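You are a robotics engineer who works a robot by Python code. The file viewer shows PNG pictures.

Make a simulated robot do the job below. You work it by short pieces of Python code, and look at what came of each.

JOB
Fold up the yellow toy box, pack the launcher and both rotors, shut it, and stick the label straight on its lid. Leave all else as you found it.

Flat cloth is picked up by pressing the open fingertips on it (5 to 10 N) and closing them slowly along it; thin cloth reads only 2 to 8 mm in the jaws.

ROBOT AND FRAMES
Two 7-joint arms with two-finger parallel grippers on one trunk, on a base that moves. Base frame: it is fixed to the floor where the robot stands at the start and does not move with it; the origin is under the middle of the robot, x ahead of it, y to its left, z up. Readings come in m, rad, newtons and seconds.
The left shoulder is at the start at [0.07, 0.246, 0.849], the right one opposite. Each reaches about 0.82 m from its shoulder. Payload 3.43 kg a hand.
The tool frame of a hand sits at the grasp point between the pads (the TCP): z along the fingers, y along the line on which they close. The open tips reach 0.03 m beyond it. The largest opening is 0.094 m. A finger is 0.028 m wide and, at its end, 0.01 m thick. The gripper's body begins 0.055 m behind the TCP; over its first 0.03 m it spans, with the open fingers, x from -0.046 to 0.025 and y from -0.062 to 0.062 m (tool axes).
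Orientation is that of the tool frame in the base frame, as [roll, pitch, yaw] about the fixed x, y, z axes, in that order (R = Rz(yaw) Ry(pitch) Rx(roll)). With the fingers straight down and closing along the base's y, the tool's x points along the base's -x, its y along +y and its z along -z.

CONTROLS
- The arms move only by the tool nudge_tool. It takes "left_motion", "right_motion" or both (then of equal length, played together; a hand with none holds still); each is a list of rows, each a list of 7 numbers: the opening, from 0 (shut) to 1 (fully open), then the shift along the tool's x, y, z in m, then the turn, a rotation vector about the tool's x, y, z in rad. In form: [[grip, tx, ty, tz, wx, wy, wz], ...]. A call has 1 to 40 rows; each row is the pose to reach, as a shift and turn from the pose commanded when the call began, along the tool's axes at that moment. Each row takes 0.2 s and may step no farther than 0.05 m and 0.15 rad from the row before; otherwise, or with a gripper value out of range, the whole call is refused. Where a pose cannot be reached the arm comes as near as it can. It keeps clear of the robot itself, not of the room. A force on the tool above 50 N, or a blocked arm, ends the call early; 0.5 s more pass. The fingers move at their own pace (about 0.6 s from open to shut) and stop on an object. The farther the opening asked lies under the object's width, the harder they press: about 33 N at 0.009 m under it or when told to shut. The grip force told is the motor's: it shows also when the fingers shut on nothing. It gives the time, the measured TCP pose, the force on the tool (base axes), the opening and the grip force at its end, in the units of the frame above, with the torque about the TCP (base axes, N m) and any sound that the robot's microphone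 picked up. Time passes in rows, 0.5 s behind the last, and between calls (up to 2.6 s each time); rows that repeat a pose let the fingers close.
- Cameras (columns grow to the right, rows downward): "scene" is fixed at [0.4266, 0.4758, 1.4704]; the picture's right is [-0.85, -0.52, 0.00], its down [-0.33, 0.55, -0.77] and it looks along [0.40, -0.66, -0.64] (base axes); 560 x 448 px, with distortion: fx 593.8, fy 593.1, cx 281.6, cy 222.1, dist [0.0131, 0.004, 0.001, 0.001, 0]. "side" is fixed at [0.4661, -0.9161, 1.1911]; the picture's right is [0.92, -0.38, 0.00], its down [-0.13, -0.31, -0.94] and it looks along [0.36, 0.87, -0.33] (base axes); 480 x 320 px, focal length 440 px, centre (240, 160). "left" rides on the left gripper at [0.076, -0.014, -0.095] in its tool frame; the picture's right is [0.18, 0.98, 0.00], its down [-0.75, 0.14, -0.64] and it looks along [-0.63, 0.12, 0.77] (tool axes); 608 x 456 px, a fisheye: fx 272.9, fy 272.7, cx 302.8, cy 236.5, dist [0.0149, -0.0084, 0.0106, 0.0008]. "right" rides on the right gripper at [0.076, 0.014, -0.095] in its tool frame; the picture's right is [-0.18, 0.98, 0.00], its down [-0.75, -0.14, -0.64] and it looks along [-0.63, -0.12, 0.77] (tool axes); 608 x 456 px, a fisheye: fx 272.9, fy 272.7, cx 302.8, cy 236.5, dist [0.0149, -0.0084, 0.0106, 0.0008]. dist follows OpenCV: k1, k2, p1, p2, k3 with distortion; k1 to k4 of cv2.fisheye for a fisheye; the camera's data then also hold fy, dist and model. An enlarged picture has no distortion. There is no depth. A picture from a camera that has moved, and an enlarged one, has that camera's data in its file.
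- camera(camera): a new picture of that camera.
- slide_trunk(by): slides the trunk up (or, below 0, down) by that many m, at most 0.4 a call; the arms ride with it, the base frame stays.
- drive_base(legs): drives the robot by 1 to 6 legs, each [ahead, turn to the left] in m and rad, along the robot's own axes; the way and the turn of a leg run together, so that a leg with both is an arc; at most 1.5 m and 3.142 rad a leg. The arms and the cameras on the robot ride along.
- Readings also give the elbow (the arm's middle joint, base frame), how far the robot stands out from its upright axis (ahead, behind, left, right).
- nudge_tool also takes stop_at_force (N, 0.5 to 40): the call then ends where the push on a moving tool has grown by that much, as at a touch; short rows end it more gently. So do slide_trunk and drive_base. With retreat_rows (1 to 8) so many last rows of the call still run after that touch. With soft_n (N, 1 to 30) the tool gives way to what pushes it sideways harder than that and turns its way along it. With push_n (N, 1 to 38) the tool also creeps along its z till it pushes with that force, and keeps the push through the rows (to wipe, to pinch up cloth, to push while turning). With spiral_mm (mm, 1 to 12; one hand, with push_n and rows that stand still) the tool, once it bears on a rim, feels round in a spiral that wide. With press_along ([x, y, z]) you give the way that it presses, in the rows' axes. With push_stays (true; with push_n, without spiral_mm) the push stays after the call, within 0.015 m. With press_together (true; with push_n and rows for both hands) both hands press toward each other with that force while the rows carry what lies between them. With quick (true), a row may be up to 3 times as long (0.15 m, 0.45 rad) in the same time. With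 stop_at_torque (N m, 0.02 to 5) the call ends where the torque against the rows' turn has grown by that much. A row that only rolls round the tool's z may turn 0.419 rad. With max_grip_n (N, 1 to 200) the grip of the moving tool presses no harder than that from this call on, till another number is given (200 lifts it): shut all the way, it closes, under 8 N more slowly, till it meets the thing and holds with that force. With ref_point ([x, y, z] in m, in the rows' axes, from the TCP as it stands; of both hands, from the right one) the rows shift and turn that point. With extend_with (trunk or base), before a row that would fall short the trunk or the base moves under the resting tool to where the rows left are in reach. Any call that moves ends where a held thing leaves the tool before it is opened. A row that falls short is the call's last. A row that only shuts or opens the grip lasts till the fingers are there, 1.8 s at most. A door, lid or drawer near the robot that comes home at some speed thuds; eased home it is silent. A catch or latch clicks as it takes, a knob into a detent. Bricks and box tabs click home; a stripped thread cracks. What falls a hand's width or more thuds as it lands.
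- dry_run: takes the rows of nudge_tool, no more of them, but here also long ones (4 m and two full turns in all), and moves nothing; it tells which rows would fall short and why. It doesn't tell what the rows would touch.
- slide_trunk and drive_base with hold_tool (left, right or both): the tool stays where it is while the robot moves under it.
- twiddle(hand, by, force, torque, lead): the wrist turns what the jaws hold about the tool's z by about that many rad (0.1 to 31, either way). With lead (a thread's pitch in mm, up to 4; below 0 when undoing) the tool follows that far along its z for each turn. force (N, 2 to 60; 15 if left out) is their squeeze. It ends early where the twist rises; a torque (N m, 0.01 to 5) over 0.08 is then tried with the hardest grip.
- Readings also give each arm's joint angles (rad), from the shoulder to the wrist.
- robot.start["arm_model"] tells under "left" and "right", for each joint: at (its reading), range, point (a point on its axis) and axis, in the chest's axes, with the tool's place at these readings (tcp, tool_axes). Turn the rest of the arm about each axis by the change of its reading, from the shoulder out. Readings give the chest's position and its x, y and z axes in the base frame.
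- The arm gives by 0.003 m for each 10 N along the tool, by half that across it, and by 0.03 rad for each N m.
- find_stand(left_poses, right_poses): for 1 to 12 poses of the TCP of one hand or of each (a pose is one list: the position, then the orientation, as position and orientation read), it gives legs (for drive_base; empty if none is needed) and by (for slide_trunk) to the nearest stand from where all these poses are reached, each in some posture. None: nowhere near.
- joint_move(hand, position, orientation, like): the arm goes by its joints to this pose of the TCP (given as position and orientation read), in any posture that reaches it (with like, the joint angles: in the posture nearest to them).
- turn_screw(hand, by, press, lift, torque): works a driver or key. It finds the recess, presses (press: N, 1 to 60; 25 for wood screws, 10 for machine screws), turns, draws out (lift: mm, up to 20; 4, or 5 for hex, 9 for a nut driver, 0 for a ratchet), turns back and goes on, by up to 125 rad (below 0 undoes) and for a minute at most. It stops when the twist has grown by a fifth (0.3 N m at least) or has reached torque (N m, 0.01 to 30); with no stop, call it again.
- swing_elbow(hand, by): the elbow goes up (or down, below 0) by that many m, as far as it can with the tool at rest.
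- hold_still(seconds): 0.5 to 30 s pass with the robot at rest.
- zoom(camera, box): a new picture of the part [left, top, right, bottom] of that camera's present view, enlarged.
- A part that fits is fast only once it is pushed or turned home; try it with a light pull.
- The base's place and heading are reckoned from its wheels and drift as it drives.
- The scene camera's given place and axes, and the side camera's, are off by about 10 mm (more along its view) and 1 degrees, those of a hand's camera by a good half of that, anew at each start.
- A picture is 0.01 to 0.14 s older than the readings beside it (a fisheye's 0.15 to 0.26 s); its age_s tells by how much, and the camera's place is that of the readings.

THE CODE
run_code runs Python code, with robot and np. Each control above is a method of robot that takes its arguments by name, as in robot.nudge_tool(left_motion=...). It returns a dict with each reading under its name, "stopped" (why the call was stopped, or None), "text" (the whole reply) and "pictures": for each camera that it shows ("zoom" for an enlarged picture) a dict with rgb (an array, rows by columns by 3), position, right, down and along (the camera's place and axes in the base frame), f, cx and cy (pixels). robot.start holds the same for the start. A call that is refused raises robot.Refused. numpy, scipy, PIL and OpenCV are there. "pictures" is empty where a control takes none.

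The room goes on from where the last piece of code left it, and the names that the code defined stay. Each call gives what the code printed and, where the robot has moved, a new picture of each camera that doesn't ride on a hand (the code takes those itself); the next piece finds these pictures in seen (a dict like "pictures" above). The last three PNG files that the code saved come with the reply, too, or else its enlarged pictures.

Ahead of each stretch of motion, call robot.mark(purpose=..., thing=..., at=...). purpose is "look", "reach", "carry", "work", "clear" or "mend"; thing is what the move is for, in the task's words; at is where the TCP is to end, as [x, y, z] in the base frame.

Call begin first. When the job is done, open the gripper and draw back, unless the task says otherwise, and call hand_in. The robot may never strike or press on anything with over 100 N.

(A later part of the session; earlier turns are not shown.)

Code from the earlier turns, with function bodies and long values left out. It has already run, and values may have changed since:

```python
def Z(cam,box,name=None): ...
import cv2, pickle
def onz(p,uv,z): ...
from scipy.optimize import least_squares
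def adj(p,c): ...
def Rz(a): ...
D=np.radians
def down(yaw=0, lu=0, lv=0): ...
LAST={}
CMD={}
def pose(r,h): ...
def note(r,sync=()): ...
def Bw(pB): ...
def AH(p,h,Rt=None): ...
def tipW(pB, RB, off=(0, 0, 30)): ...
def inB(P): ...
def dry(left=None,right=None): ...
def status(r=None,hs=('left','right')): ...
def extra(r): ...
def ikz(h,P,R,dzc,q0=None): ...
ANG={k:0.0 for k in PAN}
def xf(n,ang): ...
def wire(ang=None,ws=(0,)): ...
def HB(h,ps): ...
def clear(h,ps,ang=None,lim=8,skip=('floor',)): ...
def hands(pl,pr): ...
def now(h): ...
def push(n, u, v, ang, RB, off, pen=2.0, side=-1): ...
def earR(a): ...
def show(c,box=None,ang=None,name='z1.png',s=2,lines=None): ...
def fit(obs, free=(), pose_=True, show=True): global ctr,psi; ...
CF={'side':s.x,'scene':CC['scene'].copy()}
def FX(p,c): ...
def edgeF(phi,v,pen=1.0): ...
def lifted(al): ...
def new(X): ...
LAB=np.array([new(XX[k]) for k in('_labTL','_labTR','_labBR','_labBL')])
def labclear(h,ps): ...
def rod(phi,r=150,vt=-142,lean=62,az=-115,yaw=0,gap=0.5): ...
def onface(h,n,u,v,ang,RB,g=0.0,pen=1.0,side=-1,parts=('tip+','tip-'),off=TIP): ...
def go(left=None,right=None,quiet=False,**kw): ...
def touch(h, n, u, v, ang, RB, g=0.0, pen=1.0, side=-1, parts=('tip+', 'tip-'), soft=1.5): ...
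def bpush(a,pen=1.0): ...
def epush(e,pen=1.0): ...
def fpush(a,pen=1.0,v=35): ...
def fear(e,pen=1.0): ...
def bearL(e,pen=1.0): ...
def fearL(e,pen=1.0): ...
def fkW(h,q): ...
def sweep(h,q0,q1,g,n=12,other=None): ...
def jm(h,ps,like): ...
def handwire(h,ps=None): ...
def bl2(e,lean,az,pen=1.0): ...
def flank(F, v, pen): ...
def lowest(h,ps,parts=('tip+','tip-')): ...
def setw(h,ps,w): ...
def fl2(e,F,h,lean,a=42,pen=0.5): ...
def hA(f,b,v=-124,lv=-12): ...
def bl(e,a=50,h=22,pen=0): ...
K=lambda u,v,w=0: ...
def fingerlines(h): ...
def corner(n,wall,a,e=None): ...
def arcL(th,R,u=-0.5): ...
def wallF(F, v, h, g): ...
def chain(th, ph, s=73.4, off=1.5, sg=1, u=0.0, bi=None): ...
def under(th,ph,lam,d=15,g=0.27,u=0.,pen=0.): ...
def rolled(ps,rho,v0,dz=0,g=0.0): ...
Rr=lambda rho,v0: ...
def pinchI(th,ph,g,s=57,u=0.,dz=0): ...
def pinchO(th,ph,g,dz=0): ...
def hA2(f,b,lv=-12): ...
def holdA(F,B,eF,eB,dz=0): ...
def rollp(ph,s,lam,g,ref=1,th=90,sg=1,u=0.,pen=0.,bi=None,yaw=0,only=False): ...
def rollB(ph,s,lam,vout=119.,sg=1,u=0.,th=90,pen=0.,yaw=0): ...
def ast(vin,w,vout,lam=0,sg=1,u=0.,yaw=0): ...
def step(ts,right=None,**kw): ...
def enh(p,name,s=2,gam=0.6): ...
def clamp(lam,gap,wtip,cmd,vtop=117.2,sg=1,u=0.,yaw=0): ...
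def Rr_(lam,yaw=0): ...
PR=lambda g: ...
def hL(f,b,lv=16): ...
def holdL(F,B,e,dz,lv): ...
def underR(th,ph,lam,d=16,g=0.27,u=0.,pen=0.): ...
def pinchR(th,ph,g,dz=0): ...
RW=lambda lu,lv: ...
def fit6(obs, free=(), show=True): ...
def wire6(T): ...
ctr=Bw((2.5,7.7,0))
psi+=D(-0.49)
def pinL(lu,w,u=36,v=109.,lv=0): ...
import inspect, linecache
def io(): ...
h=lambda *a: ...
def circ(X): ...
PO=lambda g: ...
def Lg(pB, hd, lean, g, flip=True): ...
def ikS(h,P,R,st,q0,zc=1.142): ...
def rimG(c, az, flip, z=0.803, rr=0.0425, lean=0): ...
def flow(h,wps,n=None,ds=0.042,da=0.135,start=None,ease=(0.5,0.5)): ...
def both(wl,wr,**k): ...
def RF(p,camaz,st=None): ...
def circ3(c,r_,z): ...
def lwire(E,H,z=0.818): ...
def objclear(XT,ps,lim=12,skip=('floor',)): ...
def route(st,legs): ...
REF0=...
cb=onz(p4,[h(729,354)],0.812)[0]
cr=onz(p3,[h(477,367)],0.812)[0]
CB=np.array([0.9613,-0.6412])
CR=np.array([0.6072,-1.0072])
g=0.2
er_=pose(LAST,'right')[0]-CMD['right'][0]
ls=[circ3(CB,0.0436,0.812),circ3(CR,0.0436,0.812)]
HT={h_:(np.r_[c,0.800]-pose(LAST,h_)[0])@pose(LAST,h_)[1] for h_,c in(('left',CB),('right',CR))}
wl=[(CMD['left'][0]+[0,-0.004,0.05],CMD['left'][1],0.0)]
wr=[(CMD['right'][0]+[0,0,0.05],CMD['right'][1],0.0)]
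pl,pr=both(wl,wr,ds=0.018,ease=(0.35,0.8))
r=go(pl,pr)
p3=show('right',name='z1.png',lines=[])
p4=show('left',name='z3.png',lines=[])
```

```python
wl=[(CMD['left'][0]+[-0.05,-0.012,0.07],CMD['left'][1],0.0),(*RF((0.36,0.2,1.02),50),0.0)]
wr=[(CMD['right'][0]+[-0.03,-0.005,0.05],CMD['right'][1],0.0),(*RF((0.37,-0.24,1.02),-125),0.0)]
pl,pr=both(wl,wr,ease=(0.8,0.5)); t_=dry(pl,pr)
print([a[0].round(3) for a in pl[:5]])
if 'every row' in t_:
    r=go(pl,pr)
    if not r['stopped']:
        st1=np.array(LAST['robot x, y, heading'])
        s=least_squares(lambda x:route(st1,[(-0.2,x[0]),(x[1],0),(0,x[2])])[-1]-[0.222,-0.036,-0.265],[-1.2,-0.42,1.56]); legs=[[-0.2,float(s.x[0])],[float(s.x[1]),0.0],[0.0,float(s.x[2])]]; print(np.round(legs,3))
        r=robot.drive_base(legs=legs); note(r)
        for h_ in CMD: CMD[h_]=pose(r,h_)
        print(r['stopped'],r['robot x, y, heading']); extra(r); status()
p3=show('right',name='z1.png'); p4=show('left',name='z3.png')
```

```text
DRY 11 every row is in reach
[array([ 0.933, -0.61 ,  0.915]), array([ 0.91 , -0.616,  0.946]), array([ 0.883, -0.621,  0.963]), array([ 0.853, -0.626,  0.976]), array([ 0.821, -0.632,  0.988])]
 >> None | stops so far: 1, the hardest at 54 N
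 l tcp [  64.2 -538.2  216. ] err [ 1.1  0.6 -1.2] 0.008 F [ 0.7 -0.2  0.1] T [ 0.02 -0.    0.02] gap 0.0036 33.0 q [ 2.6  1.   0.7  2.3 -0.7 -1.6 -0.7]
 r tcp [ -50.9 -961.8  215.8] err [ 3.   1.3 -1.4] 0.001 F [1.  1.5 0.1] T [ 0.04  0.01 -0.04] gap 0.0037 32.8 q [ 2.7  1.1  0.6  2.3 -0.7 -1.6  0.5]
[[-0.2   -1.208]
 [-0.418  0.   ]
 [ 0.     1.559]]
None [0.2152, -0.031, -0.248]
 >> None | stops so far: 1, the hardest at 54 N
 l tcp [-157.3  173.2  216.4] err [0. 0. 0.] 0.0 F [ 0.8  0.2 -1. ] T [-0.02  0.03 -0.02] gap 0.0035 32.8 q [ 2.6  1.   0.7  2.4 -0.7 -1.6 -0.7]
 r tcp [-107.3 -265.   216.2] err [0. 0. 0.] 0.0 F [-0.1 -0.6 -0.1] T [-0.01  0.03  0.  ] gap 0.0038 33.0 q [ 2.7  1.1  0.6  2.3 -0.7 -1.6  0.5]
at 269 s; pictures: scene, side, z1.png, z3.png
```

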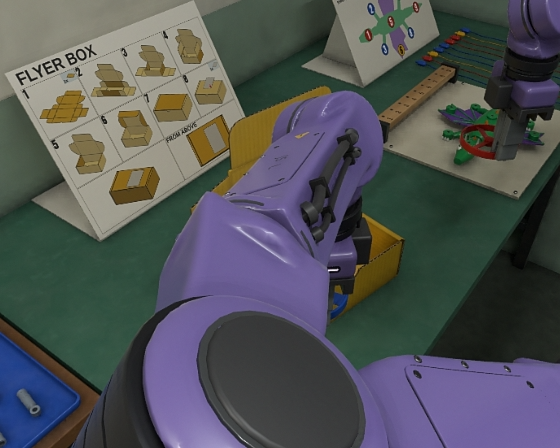

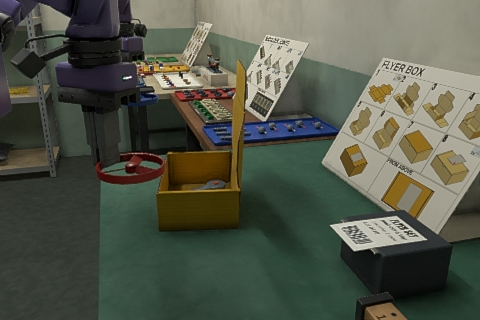

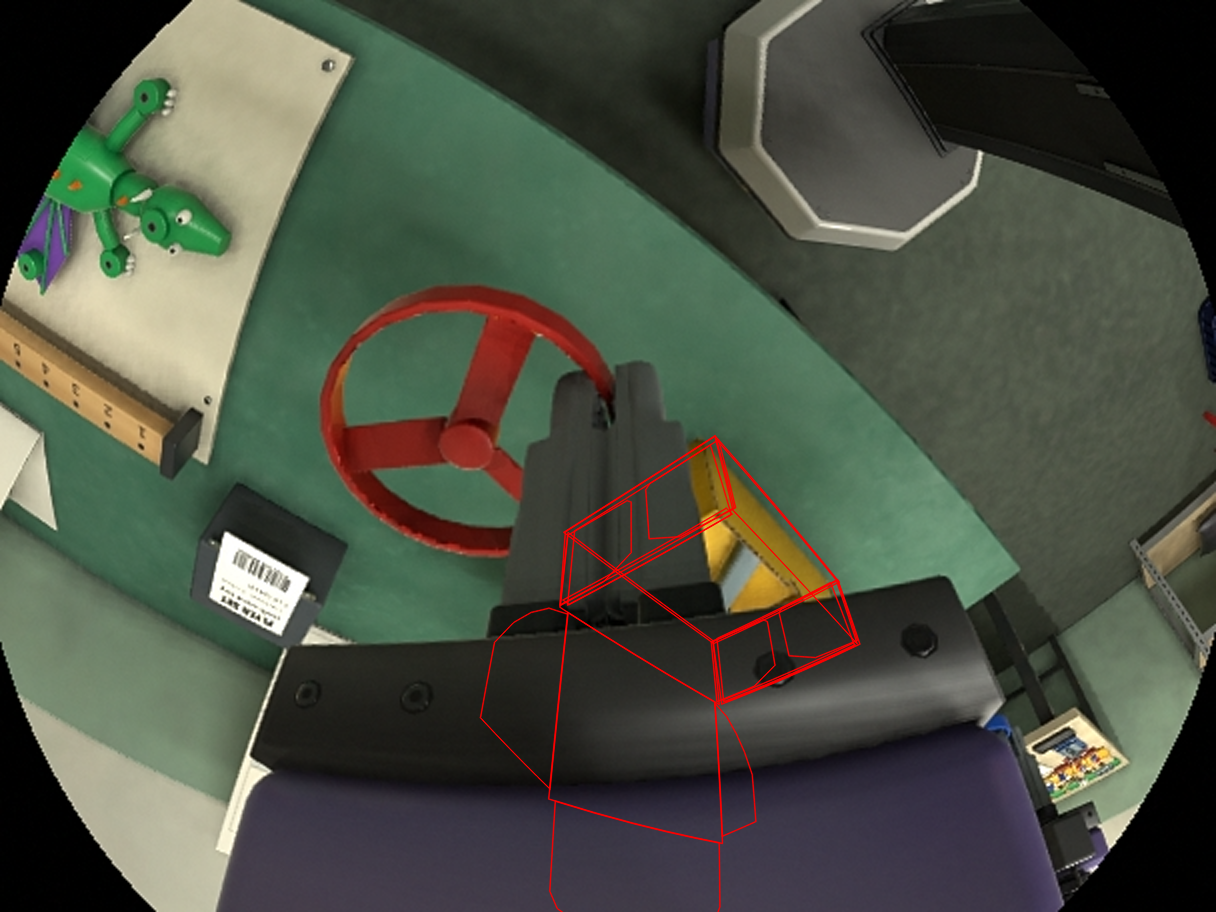

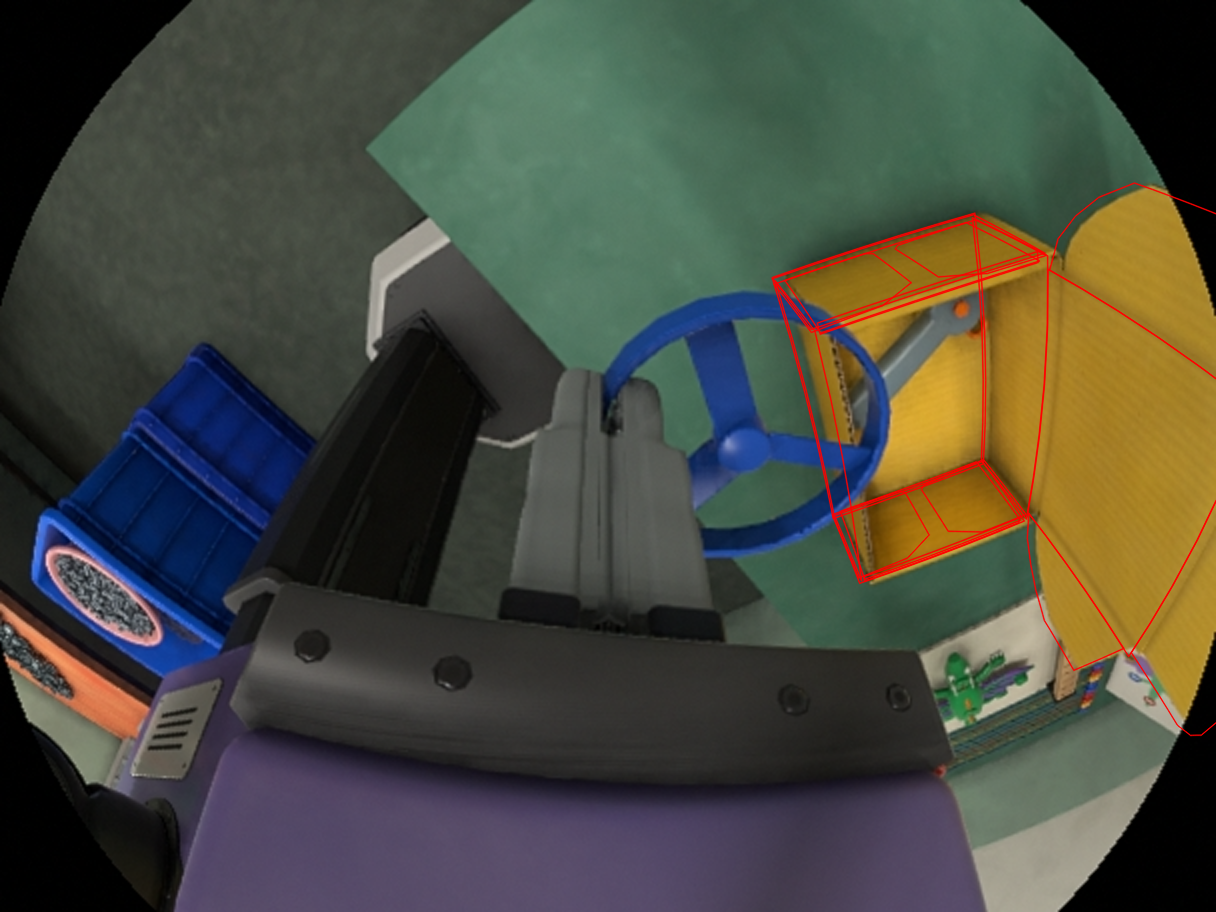

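```python
def sub(p,uv,w=4):
    g_=cv2.cvtColor(p['rgb'],cv2.COLOR_RGB2GRAY); c=np.array([[np.array(uv)/2-0.25]],np.float32); cv2.cornerSubPix(g_,c,(w,w),(-1,-1),(3,40,0.01)); return c[0,0]
pairs=[('right',(345,67),(328,65),0.808,0),('right',(224,407),(207,400),0.808,0),('right',(243,540),(225,532),0.875,1),('right',(331,584),(309,575),0.875,1),('right',(227,604),(208,594),0.875,1),('right',(371,60),(354,58),0.806,1),('right',(1037,563),(1020,568),0.80,1),('left',(331,171),(366,149),0.80,1),('left',(964,192),(986,214),0.80,1),('left',(870,574),(872,583),0.877,1),('left',(946,293),(962,309),0.825,0)]
NEW={'left':p4,'right':p3}; Xo=[];Xn=[]
for c,a,b,z,cs in pairs:
    ua=sub(REF0[c],a,3) if cs else h(*a); ub=sub(NEW[c],b,3) if cs else h(*b)
    Xo.append(onz(REF0[c],[ua],z)[0]); Xn.append(onz(NEW[c],[ub],z)[0])
Xo=np.array(Xo);Xn=np.array(Xn); print(((Xn-Xo)*1000).round(1)[:,:2],Xo.round(2)[:,:2])
f=lambda x:((Xo-ctr)@Rz(x[2]).T+ctr+[x[0],x[1],0]-Xn)[:,:2].ravel()*1000
s=least_squares(f,[0,0,0],loss='soft_l1',x_scale=0.01); print(s.x*[1000,1000,57.3],s.fun.round(1)); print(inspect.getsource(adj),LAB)
```

```text
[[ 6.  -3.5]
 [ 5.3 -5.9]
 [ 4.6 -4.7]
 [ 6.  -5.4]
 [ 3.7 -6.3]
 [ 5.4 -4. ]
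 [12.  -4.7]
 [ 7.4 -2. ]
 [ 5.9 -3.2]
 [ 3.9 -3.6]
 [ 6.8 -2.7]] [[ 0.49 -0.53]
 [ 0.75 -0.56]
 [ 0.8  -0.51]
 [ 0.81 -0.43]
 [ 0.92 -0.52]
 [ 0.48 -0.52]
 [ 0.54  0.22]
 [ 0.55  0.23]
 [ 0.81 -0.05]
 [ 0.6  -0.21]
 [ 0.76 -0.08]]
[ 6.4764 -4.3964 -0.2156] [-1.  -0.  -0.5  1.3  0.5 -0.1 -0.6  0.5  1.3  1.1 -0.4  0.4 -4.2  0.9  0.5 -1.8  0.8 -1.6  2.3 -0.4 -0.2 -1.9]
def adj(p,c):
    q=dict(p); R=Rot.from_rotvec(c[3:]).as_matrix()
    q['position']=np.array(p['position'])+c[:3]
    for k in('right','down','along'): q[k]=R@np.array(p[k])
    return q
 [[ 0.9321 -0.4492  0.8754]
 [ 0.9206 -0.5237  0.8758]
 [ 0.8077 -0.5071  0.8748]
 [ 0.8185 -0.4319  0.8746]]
at 269 s; pictures: none, as the robot has not moved
```

```python
DR=(np.array([0.0062,-0.0043,0]),D(-0.22),ctr.copy())
mv=lambda X:(np.array(X)-DR[2])@Rz(DR[1]).T+DR[2]+DR[0]
LAB=mv(LAB); ctr=mv(ctr); psi+=DR[1]
def FX(p,c):
    q=adj(p,CF[c]); q['position']=mv(q['position'])
    for k in('right','down','along'): q[k]=Rz(DR[1])@q[k]
    return q
def rot_(hd,cB,az=180,g=0.0):
    # the held rotor's bottom centre at cB (box frame); the fingers at azimuth az of its rim
    R=Rz(psi)@Rz(D(az-180))@down(-90 if hd=='left' else 90); return (Bw(cB)-R@HT[hd],R,g)
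RT={hd:np.vstack([circ3((0,0),0.044,z) for z in(0,-0.012)])+HT[hd] for hd in HT}
CPB=np.array([15,-48,0.])
wl=[rot_('left',(-20,10,135),172),rot_('left',CPB+[-3,2,96],180)+(0.03,)]
pl=flow('left',wl)
for a in pl+[rot_('left',CPB+[0,0,w_]) for w_ in(60,30,0)]: print(inB(a[0]).round(0),clear('left',a,lim=15),objclear(RT['left'],a,15),hands(a,now('right')))
t_=dry(pl)
robot.mark(purpose='carry',thing='blue rotor into the yellow toy box',at=rot_('left',CPB)[0].tolist())
if 'every row' in t_: r=go(pl)
p3=show('right',name='z1.png'); p4=show('left',name='z3.png',lines=wire()+[circ3(Bw(CPB),0.044,0.8035)])
```

```text
[-152.  156.  213.] {} ({}, 178.3) 311.9
[-127.  121.  205.] {} ({}, 170.7) 274.7
[-105.   89.  197.] {} ({}, 161.9) 242.3
[-85.  59. 187.] {} ({}, 152.2) 213.5
[-68.  31. 177.] {} ({}, 141.7) 188.2
[-54.   6. 165.] {} ({}, 130.6) 165.6
[-42. -17. 153.] {} ({}, 117.7) 146.4
[-31. -37. 138.] {} ({}, 103.5) 130.9
[-27. -46. 131.] {} ({}, 96.0) 124.1
[-24. -48.  95.] {} ({'bR': 13.6, 'iR': 12.1}, 60.0) 128.8
[-24. -48.  65.] {} ({'B': 14.1, 'iR': 12.1}, 30.0) 129.3
[-24. -48.  35.] {'tip+:table': 7.8} ({'B': 12.9, 'iR': 12.1}, 0.0) 129.5
DRY 9 every row is in reach
 >> None | stops so far: 1, the hardest at 54 N
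 l tcp [-26.5 -49.2 129.5] err [ 0.8 -3.  -1.3] 0.003 F [ 0.1  0.  -0.3] T [ 0.01  0.   -0.01] gap 0.0035 33.3 q [ 2.1  0.   0.9  1.5 -0.5 -1.2 -0.2]
 r tcp [-113.5 -263.8  216. ] err [ 0.1 -0.5 -0.2] 0.004 F [-0.2  0.  -0.5] T [-0.01  0.03 -0.02] gap 0.0037 32.8 q [ 2.7  1.1  0.6  2.3 -0.7 -1.6  0.5]
at 271 s; pictures: scene, side, z1.png, z3.png
```

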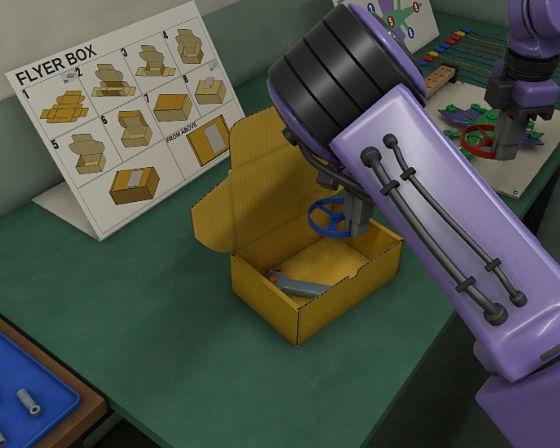

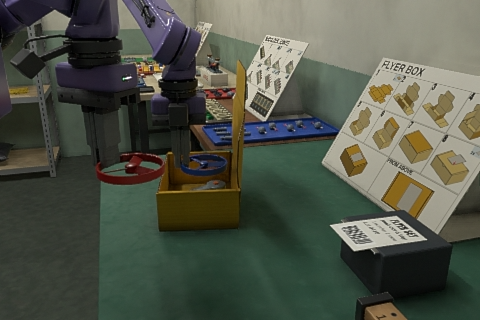

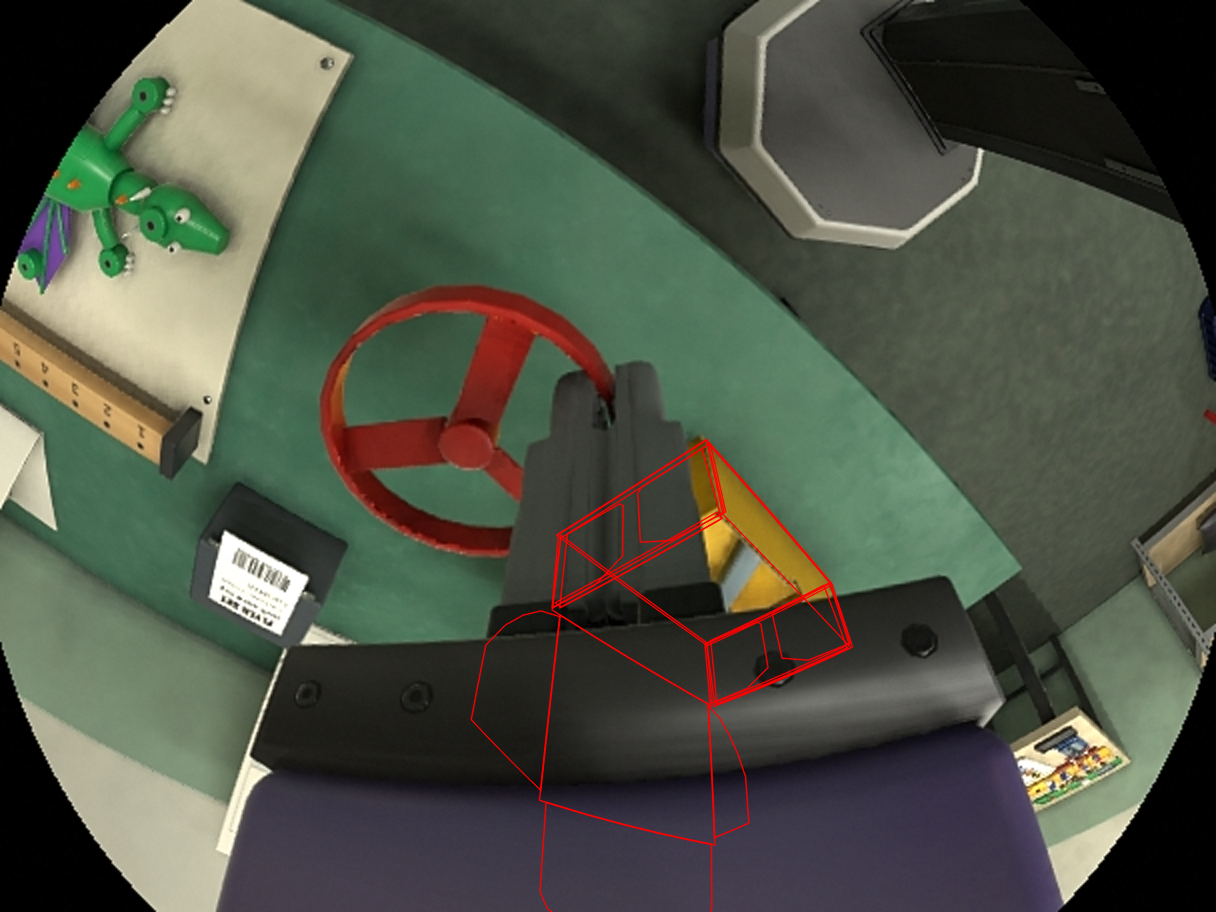

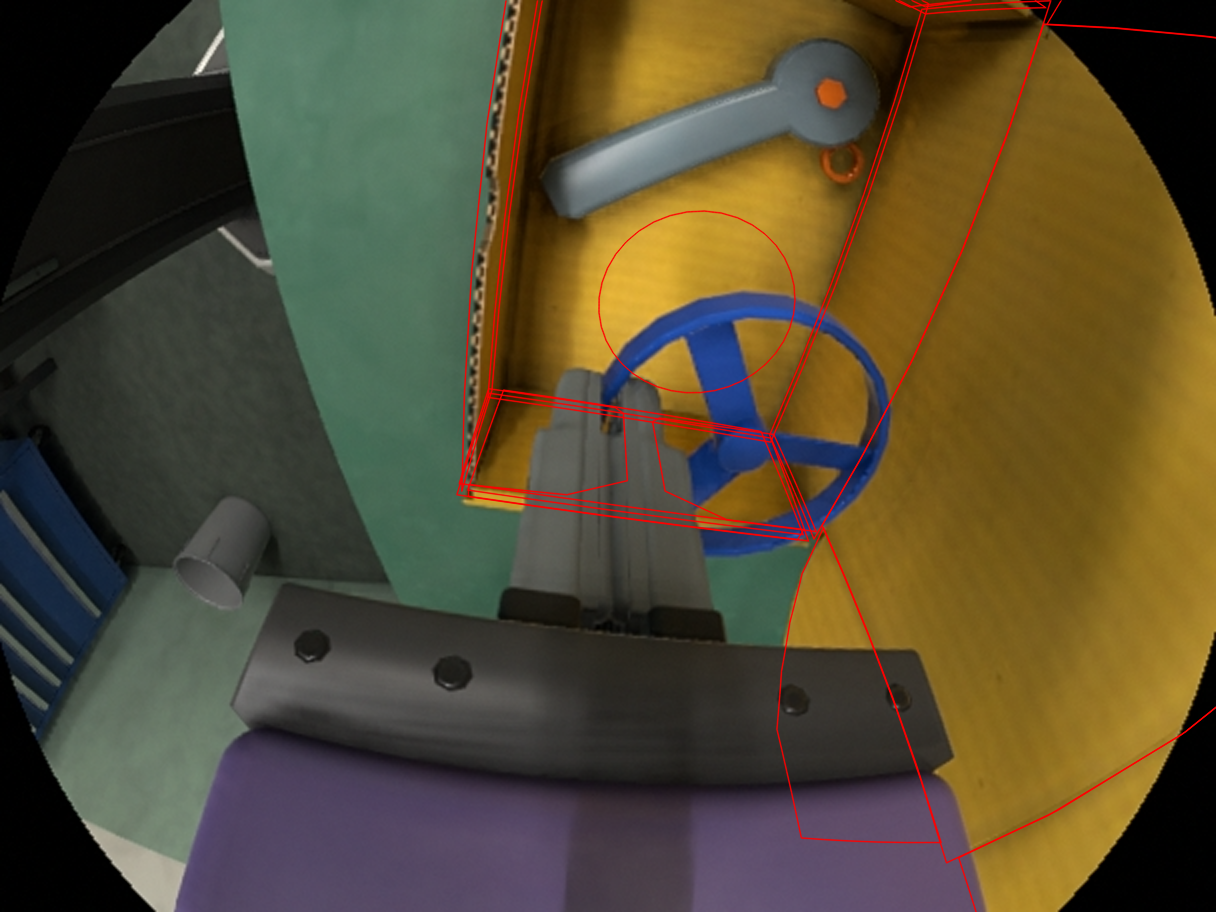

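```python
print('launcher',inB(onz(p4,[h(541,180),h(878,92),h(820,40),h(862,165)],0.8145)).round(0),' front wall foot',inB(onz(p4,[h(527,130),h(510,300)],0.803)).round(0))
def wingP(hd,lid,wa,g=0.0,back=0.,lam=19,d=42,dep=18,off=0.,B=None):
    sg=1 if hd=='left' else -1; n='wL' if sg>0 else 'wR'; a={**ANG,'lid':lid,n:wa}
    if B is not None: a['B']=B
    R,t=xf(n,a); ax=np.array([np.cos(D(lam)),sg*np.sin(D(lam)),0]); x=np.array([-np.sin(D(lam)),sg*np.cos(D(lam)),0])
    p=np.array([279.8-0.34*d,sg*(100.5+d),-1.5+off])+ax*(back-dep)
    return (*tipW(R@p+t,R@np.c_[x,np.cross(-ax,x),-ax]),g)
ANG.update(lid=-0.5,wR=8,wL=0)
for hd in('left','right'):
    q=LAST[hd+'_joint angles']; q=ikz(hd,*rot_(hd,CPB)[:2],0,q)[0]
    for lid,wa in((0,0),(0,30),(0,60),(0,96),(15,96),(25,96),(35,96),(48,96)):
        P,R,_=wingP(hd,lid,wa); q,e=ikz(hd,P,R,0,q); print(hd,lid,wa,inB(P).round(0),q,e,clear(hd,(P,R,0.04),{'lid':lid,'wL':wa,'wR':wa},lim=15,skip=('floor','wL','wR')))
print([hands(wingP('left',l,96),wingP('right',l,96)) for l in(0,48)])
```

```text
launcher [[-60.  -3.  12.]
 [ 57.  64.  12.]
 [ 29.  76.  12.]
 [ 60.  34.  12.]]  front wall foot [[-69.  15.   0.]
 [-67. -59.   0.]]
left 0 0 [ 81. 146. 202.] [ 1.97  0.54  1.04  1.23 -0.37 -1.53 -0.71] 0.0 {}
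left 0 30 [ 59. 140. 203.] [ 2.13  0.63  0.91  1.54 -0.57 -1.23 -0.16] 0.0 {}
left 0 60 [ 42. 123. 203.] [ 2.28  0.57  0.79  1.72 -0.77 -1.06  0.52] 0.0 {}
left 0 96 [ 36.  96. 204.] [ 2.37  0.34  0.72  1.74 -0.81 -1.07  1.33] 0.0 {}
left 15 96 [  3.  96. 189.] [ 2.47  0.39  0.66  2.07 -1.4  -0.86  1.8 ] 0.0 {}
left 25 96 [-16.  96. 174.] [ 2.35  0.53  0.74  2.23 -1.82 -1.07  2.2 ] 0.0 {}
left 35 96 [-32.  96. 157.] [ 2.05  0.69  0.9   2.35 -2.12 -1.43  2.41] 0.0 {}
left 48 96 [-48.  96. 130.] [ 1.67  0.78  1.    2.39 -2.51 -1.74  2.56] 0.0 {}
right 0 0 [  81. -146.  202.] [ 1.95  0.62  1.14  1.42 -0.54 -1.45 -0.43] 0.0 {}
right 0 30 [  59. -140.  203.] [ 2.11  0.66  1.    1.67 -0.75 -1.21  0.18] 0.0 {}
right 0 60 [  42. -123.  203.] [ 2.24  0.56  0.9   1.8  -0.91 -1.12  0.89] 0.0 {}
right 0 96 [ 36. -96. 204.] [ 2.31  0.31  0.84  1.74 -0.86 -1.2   1.65] 0.0 {}
right 15 96 [  3. -96. 189.] [ 2.4   0.31  0.8   2.03 -1.33 -1.08  2.09] 0.0 {}
right 25 96 [-16. -96. 174.] [ 2.31  0.34  0.85  2.18 -1.63 -1.25  2.46] 0.0 {}
right 35 96 [-32. -96. 157.] [ 2.09  0.39  0.94  2.27 -1.84 -1.62  2.74] 0.0 {}
right 48 96 [-48. -96. 130.] [ 1.5   0.54  1.18  2.29 -2.16 -2.21  2.84] 0.0 {}
[65.4, 65.4]
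at 271 s; pictures: none, as the robot has not moved
```

```python
for lam in(19,10,4):
    L_=[rot_('left',CPB),rot_('left',CPB+[0,0,100]),wingP('left',0,0,0.3,back=30,lam=lam)]+[wingP('left',l,w_,lam=lam) for l,w_ in((0,0),(0,20),(0,40),(0,60),(0,80),(5,96),(15,96),(25,96),(35,96),(44,96),(48,96))]
    R_=[now('right'),rot_('right',CPB+[0,-150,100]),wingP('right',0,0,0.3,back=30,lam=lam)]+[wingP('right',l,w_,lam=lam) for l,w_ in((0,0),(0,20),(0,40),(0,60),(0,80),(5,96),(15,96),(25,96),(35,96),(44,96),(48,96))]
    print(lam); dry(L_,R_)
    for hd,S in(('left',L_),('right',R_)):
        q=LAST[hd+'_joint angles']
        for a in S: q,e=ikz(hd,a[0],a[1],0,q)
        print('  ',hd,q,clear(hd,S[-1],{'lid':48,'wL':96,'wR':96},lim=15,skip=('floor','wL','wR')))
```

```text
19
DRY 14 every row is in reach
   left [ 1.54  0.83  1.11  2.39 -2.55 -1.75  2.47] {}
   right [ 1.37  0.57  1.29  2.29 -2.23 -2.23  2.75] {}
10
DRY 14 every row is in reach
   left [ 1.7   0.82  1.08  2.39 -2.33 -1.61  2.4 ] {'block:tuck': 6.6}
   right [ 1.71  0.52  1.12  2.3  -2.01 -1.97  2.78] {'block:tuck': 6.6}
4
DRY 14 every row is in reach
   left [ 1.84  0.8   1.02  2.37 -2.19 -1.49  2.34] {'body:tuck': 11.7, 'block:tuck': 0.0}
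   right [ 1.88  0.49  1.03  2.29 -1.91 -1.75  2.73] {'body:tuck': 11.7, 'block:tuck': 0.0}
at 271 s; pictures: scene, side
```

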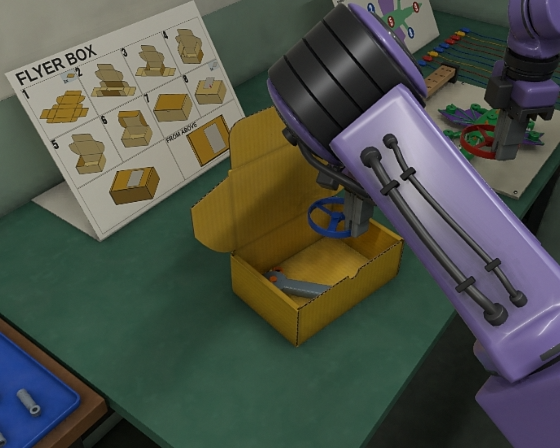

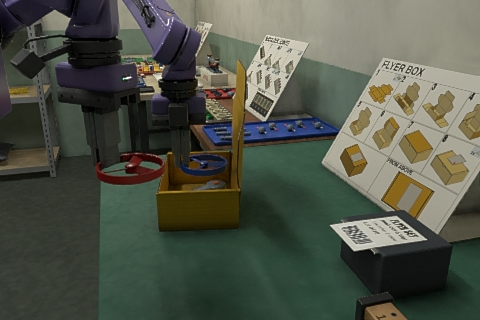

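```python
LAM=16
pl=flow('left',[rot_('left',CPB+[0,2,70]),rot_('left',CPB+[0,2,18]),rot_('left',CPB+[0,1.5,0.5])+(0.01,)],ds=0.03,ease=(0.7,0.4))
r=go(pl); P,R=pose(LAST,'left'); BLUE=inB(P+R@HT['left']); print('blue at',BLUE.round(1))
a=pl[-1]; g=0.19
wl=[rot_('left',CPB+[0,2,28],g=g)+(0.022,),rot_('left',CPB+[2,20,100],g=g),(*tipW((-5,95,165),RW(0,6)),0.25),(*tipW((25,150,205),RW(0,13)),0.3),wingP('left',-0.5,0,0.3,back=34,lam=LAM)+(0.03,)]
pl=flow('left',wl,start=(a[0],a[1],g)); n=len(pl)
pr=flow('right',[rot_('right',(-25,-190,165),160),rot_('right',CPB+[-5,-14,112],178),rot_('right',CPB+[-3,0,96],180)+(0.02,)])
pl=[(a[0],a[1],g)]*2+pl; k=len(pl)+2-len(pr); pr=[(*CMD['right'],0.0)]*k+pr; pl+=[pl[-1]]*2
for a,b in zip(pl,pr): print(inB(a[0]).round(0),clear('left',a,lim=12),inB(b[0]).round(0),clear('right',b,lim=12),objclear(RT['right'],b,15),hands(a,b))
t_=dry(pl,pr)
```

```text
>> None | stops so far: 1, the hardest at 54 N
 l tcp [-24.3 -46.5  34.2] err [ 0.1  0.2 -1.1] 0.004 F [-0.3 -0.2  0.2] T [0.01 0.01 0.  ] gap 0.0035 33.0 q [ 1.9 -0.1  0.8  1.5 -0.7 -1.  -0.2]
 r tcp [-113.4 -263.8  216. ] err [ 0.2 -0.5 -0.2] 0.004 F [-0.7  0.1  0.2] T [ 0.   -0.01 -0.02] gap 0.0037 32.6 q [ 2.7  1.1  0.6  2.3 -0.7 -1.6  0.5]
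blue at [ 15.  -46.5  -0.6]
[-24. -47.  35.] {'tip+:table': 8.3} [-114. -263.  216.] {} ({}, 181.5) 130.9
[-24. -47.  35.] {'tip+:table': 8.3} [-114. -263.  216.] {} ({}, 181.5) 130.9
[-24. -47.  43.] {} [-114. -263.  216.] {} ({}, 181.5) 130.8
[-24. -46.  67.] {} [-114. -263.  216.] {} ({}, 181.5) 131.3
[-23. -38. 108.] {} [-114. -263.  216.] {} ({}, 181.5) 135.1
[-22. -24. 140.] {} [-114. -263.  216.] {} ({}, 181.5) 148.1
[-20.   5. 159.] {} [-114. -263.  216.] {} ({}, 181.5) 181.2
[-15.  45. 173.] {} [-114. -263.  216.] {} ({}, 181.5) 225.0
[ -9.  85. 188.] {} [-102. -247.  215.] {} ({}, 179.9) 249.7
[  2. 119. 209.] {} [ -82. -213.  209.] {} ({}, 174.0) 253.5
[ 17. 151. 232.] {} [ -65. -179.  200.] {} ({}, 165.8) 255.7
[ 40. 161. 234.] {} [ -51. -141.  188.] {} ({}, 153.6) 231.4
[ 68. 161. 235.] {} [ -40. -101.  171.] {} ({}, 136.5) 199.0
[ 84. 155. 235.] {} [-33. -69. 153.] {} ({}, 118.6) 169.2
[ 84. 155. 235.] {} [-30. -52. 138.] {} ({}, 103.2) 152.7
[ 84. 155. 235.] {} [-29. -48. 130.] {} ({}, 96.0) 148.5
DRY 16 every row is in reach
at 272 s; pictures: scene, side
```

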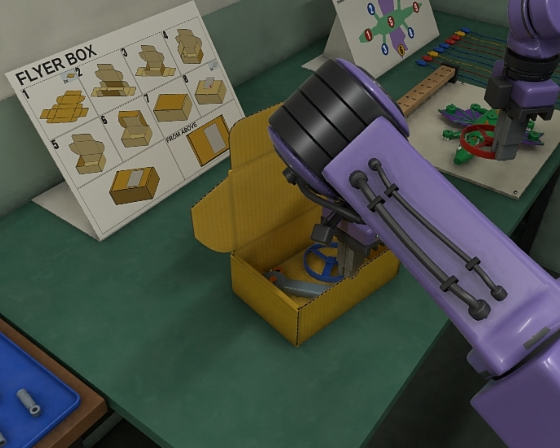

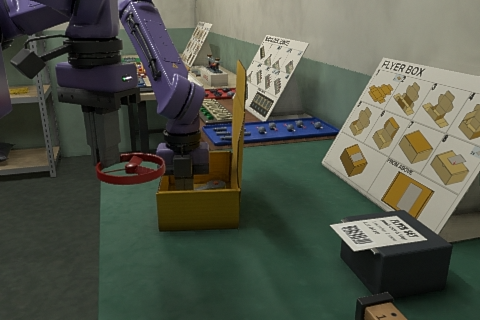

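```python
robot.mark(purpose='clear',thing='blue rotor',at=pl[5][0].tolist())
r=go(pl[:6])
robot.mark(purpose='carry',thing='red rotor into the yellow toy box',at=rot_('right',CPB+[0,0,12])[0].tolist())
r=go(pl[6:],pr[6:])
p3=show('right',name='z1.png',lines=wire()+[circ3(Bw(BLUE),0.044,0.8148)]); p4=show('left',name='z3.png')
```

```text
>> None | stops so far: 1, the hardest at 54 N
 l tcp [-20.  -24.3 140.8] err [ 1.9 -0.1  0.5] 0.006 F [-0.1 -0.6 -0.2] T [-0.02  0.   -0.01] gap 0.0175 0.0 q [ 2.2  0.1  0.9  1.6 -0.6 -1.2 -0.2]
 r tcp [-113.5 -263.8  215.9] err [-0.  -0.5 -0.3] 0.004 F [ 0.9 -0.2  0. ] T [ 0.   -0.01 -0.01] gap 0.0038 33.1 q [ 2.7  1.1  0.6  2.3 -0.7 -1.6  0.5]
 >> None | stops so far: 1, the hardest at 54 N
 l tcp [ 85.8 152.4 233. ] err [ 1.6 -2.7 -1.7] 0.006 F [-0.4 -0.1  0.1] T [ 0.02 -0.    0.  ] gap 0.0276 0.2 q [ 2.1  0.5  0.9  1.2 -0.2 -1.6 -0.7]
 r tcp [-30.9 -47.1 130.9] err [-1.8  0.8  0.5] 0.001 F [ 0.2 -0.  -0.9] T [-0.04 -0.04 -0.01] gap 0.0038 33.0 q [ 2.   0.3  1.   1.7 -0.8 -1.3  0.1]
at 277 s; pictures: scene, side, z1.png, z3.png
```

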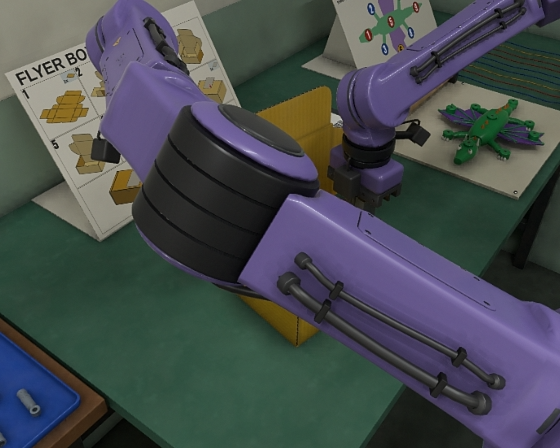

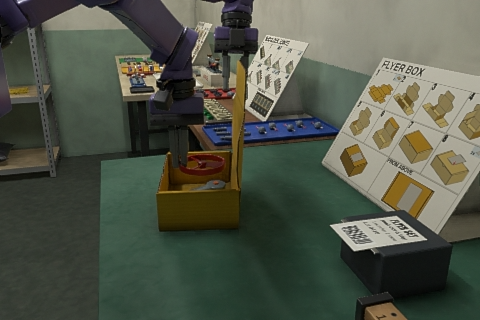

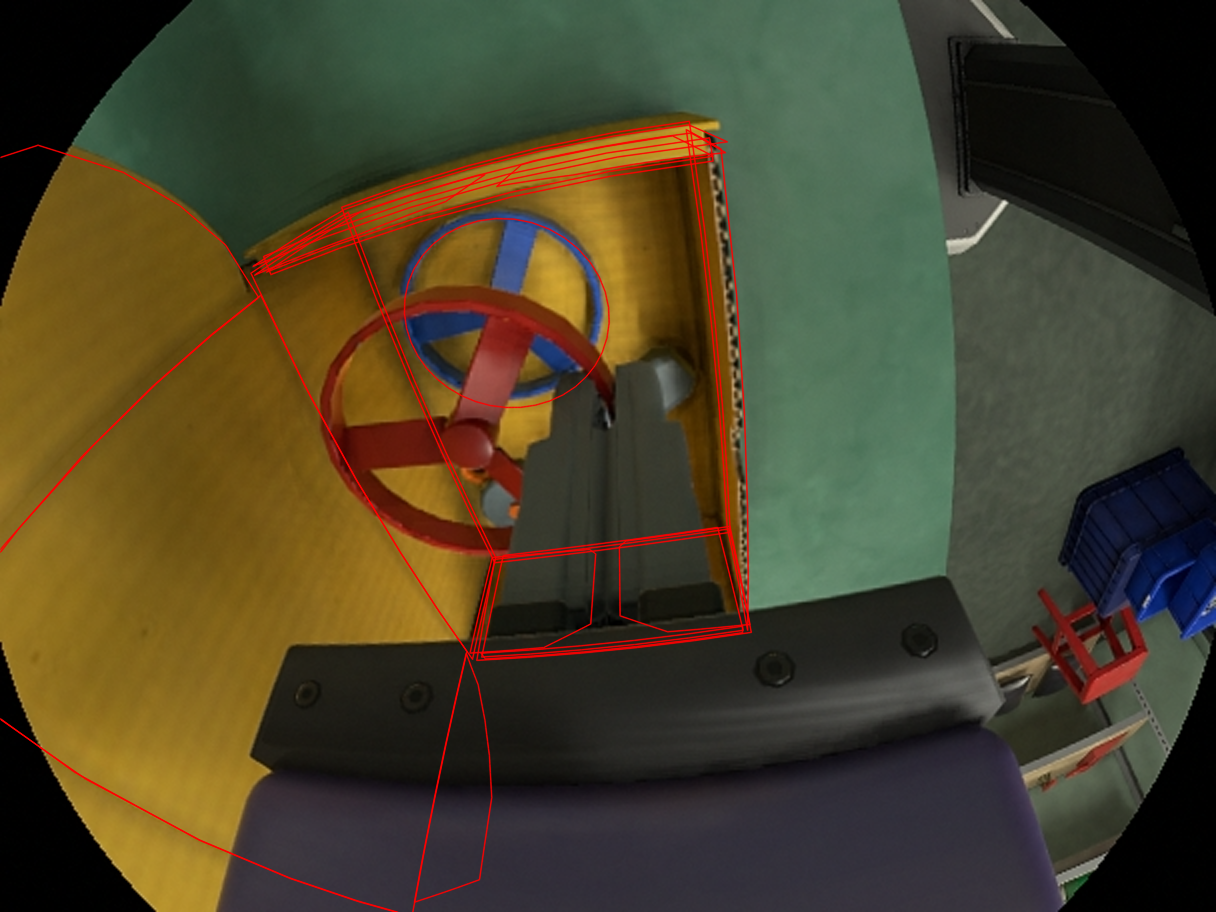

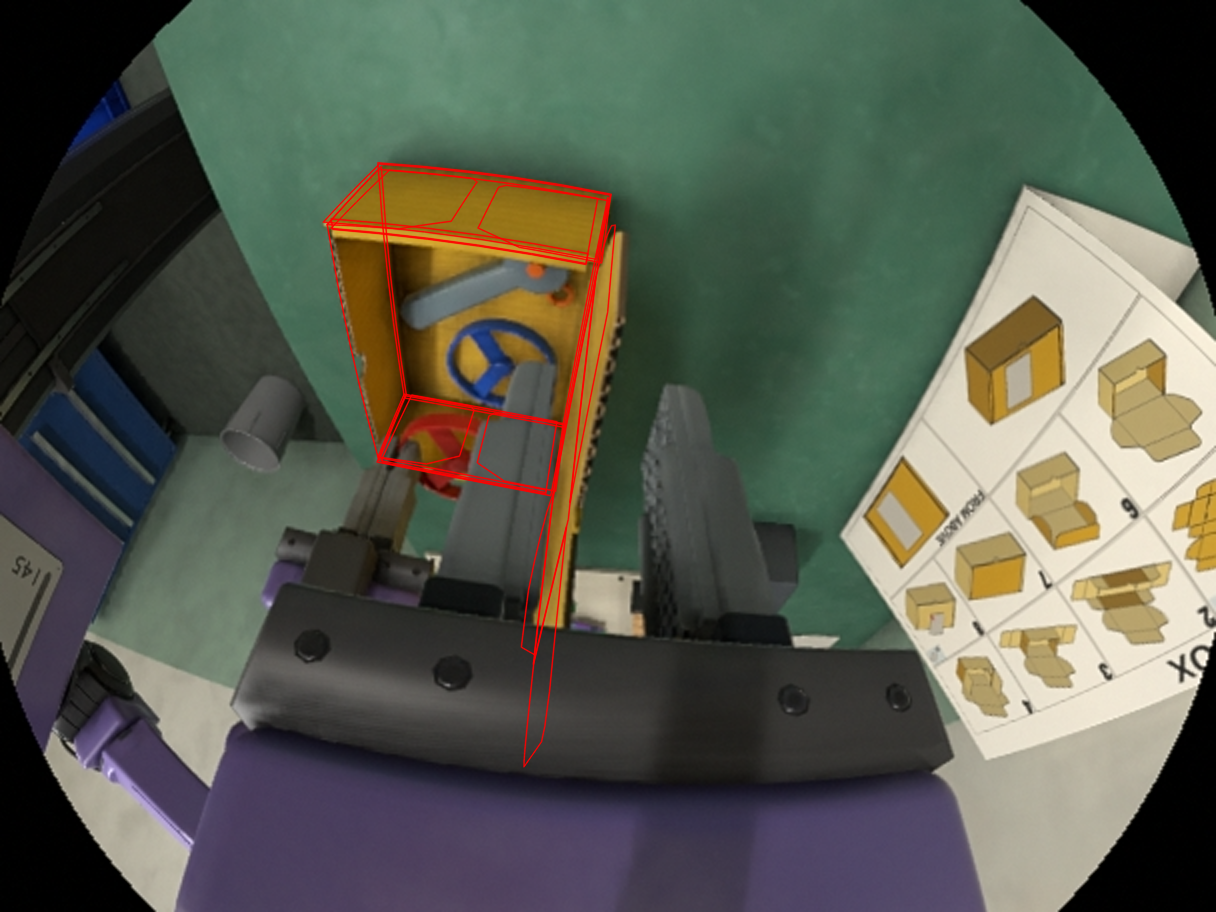

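```python
c,rr=circ(onz(p3,[h(401,295),h(430,235),h(500,209),h(570,235),h(602,300),h(545,395),h(430,365)],0.8148)); cB_=inB(np.r_[c,0.8028]); print(cB_.round(1),rr)
cB_[2]=0; cB_+=[0.8,-0.4,0]
pr=flow('right',[rot_('right',cB_+[0,0,72],180),rot_('right',cB_+[0,0,28]),rot_('right',cB_+[0,0,11.5])+(0.008,)],ds=0.028,ease=(0.7,0.4))
r=go(None,pr); P,R=pose(LAST,'right'); RED=inB(P+R@HT['right']); print('red at',RED.round(1))
p3=show('right',name='z1.png',lines=[]); z2=AH(Z('left',[185,115,305,235]),'left'); enh(z2,'z3.png',1,0.8)
```

```text
[ 15.4 -50.8   0. ] 0.0435
 >> None | stops so far: 1, the hardest at 54 N
 l tcp [ 85.6 155.5 234.5] err [ 1.4  0.3 -0.2] 0.006 F [ 0.4 -0.4 -0.4] T [-0.02  0.03  0.02] gap 0.0276 0.2 q [ 2.1  0.5  0.9  1.2 -0.2 -1.6 -0.7]
 r tcp [-25.1 -50.7  46.4] err [-0.1  0.3  0.5] 0.002 F [-0.1  0.2  0.5] T [ 0.   -0.04  0.01] gap 0.0038 32.6 q [ 1.9  0.2  0.9  1.6 -0.9 -1.2  0. ]
red at [ 16.2 -50.9  12. ]
at 279 s; pictures: scene, side, z1.png, z3.png
```

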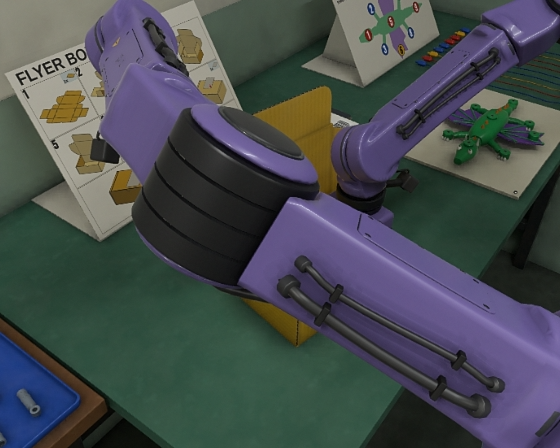

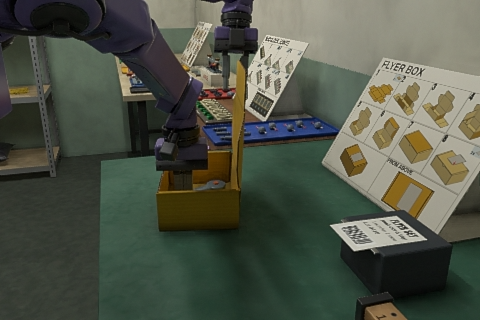

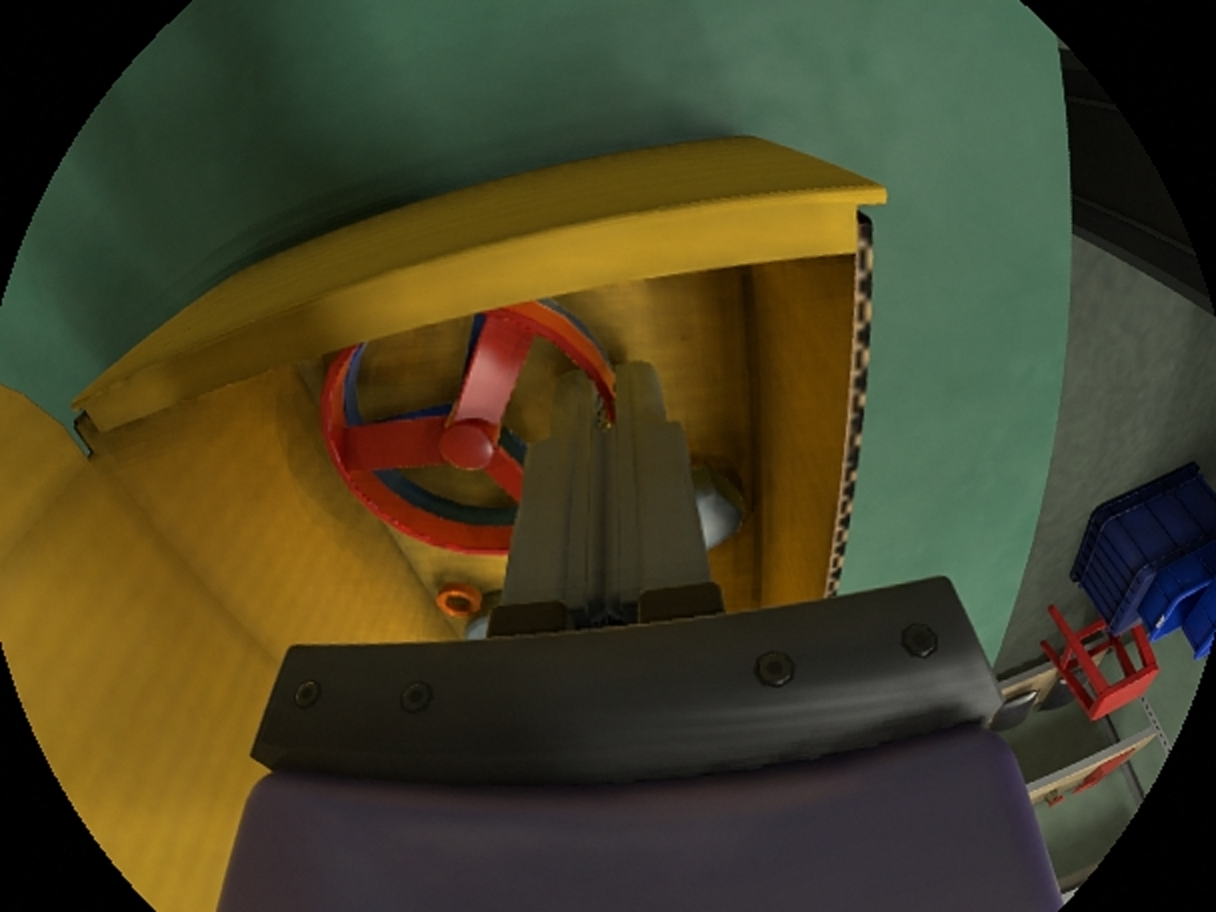

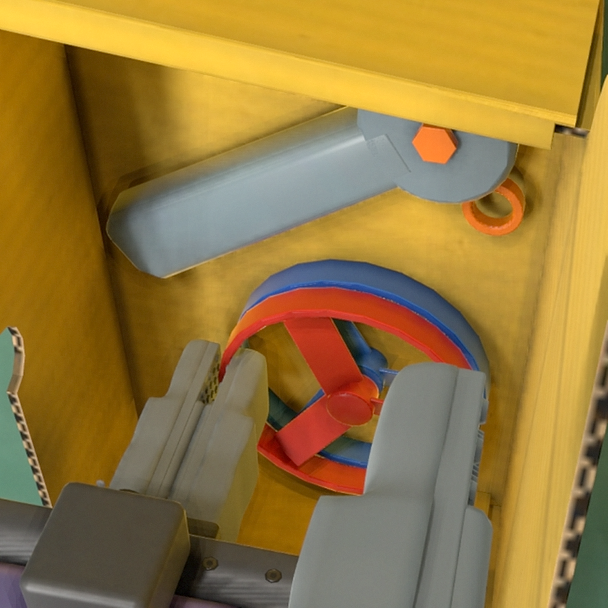

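```python
g=0.19; a=rot_('right',cB_+[0,0,10.5],g=0.0)
wr=[rot_('right',cB_+[0,0,38],g=g)+(0.022,),rot_('right',cB_+[2,-10,102],g=g),(*tipW((-5,-115,168),down(90,0,-7)),0.25),(*tipW((25,-155,207),down(90,0,-13)),0.3),wingP('right',-0.5,7,0.3,back=34,lam=LAM)+(0.03,)]
pr=[a,(a[0],a[1],g),(a[0],a[1],g)]+flow('right',wr,start=(a[0],a[1],g))
print([clear('right',b,lim=12) for b in pr]); t_=dry(None,pr)
robot.mark(purpose='clear',thing='red rotor',at=pr[6][0].tolist())
if 'every row' in t_:
    r=go(None,pr[:7],quiet=True)
    robot.mark(purpose='reach',thing="yellow toy box: the lid's wings",at=wingP('right',-0.5,7,lam=LAM)[0].tolist())
    r=go(None,pr[7:])
p3=show('right',name='z1.png'); p4=show('left',name='z3.png'); p2=show('side',[130,20,330,250],name='z2.png')
```

```text
[{}, {}, {}, {}, {}, {}, {}, {}, {}, {}, {}, {}, {}]
DRY 13 every row is in reach
 >> None | stops so far: 1, the hardest at 54 N
 >> None | stops so far: 1, the hardest at 54 N
 l tcp [ 85.5 155.4 234.7] err [1.3 0.2 0. ] 0.006 F [-0.7 -1.2  0.3] T [-0.    0.01 -0.03] gap 0.0276 0.0 q [ 2.1  0.5  0.9  1.2 -0.2 -1.6 -0.7]
 r tcp [  78.  -155.8  234.4] err [ 0.4 -1.  -0.6] 0.006 F [ 0.5  0.5 -0.5] T [-0.01  0.01  0.  ] gap 0.028 0.0 q [ 2.1  0.6  1.1  1.4 -0.5 -1.5 -0.3]
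at 283 s; pictures: scene, side, z1.png, z3.png, z2.png
```

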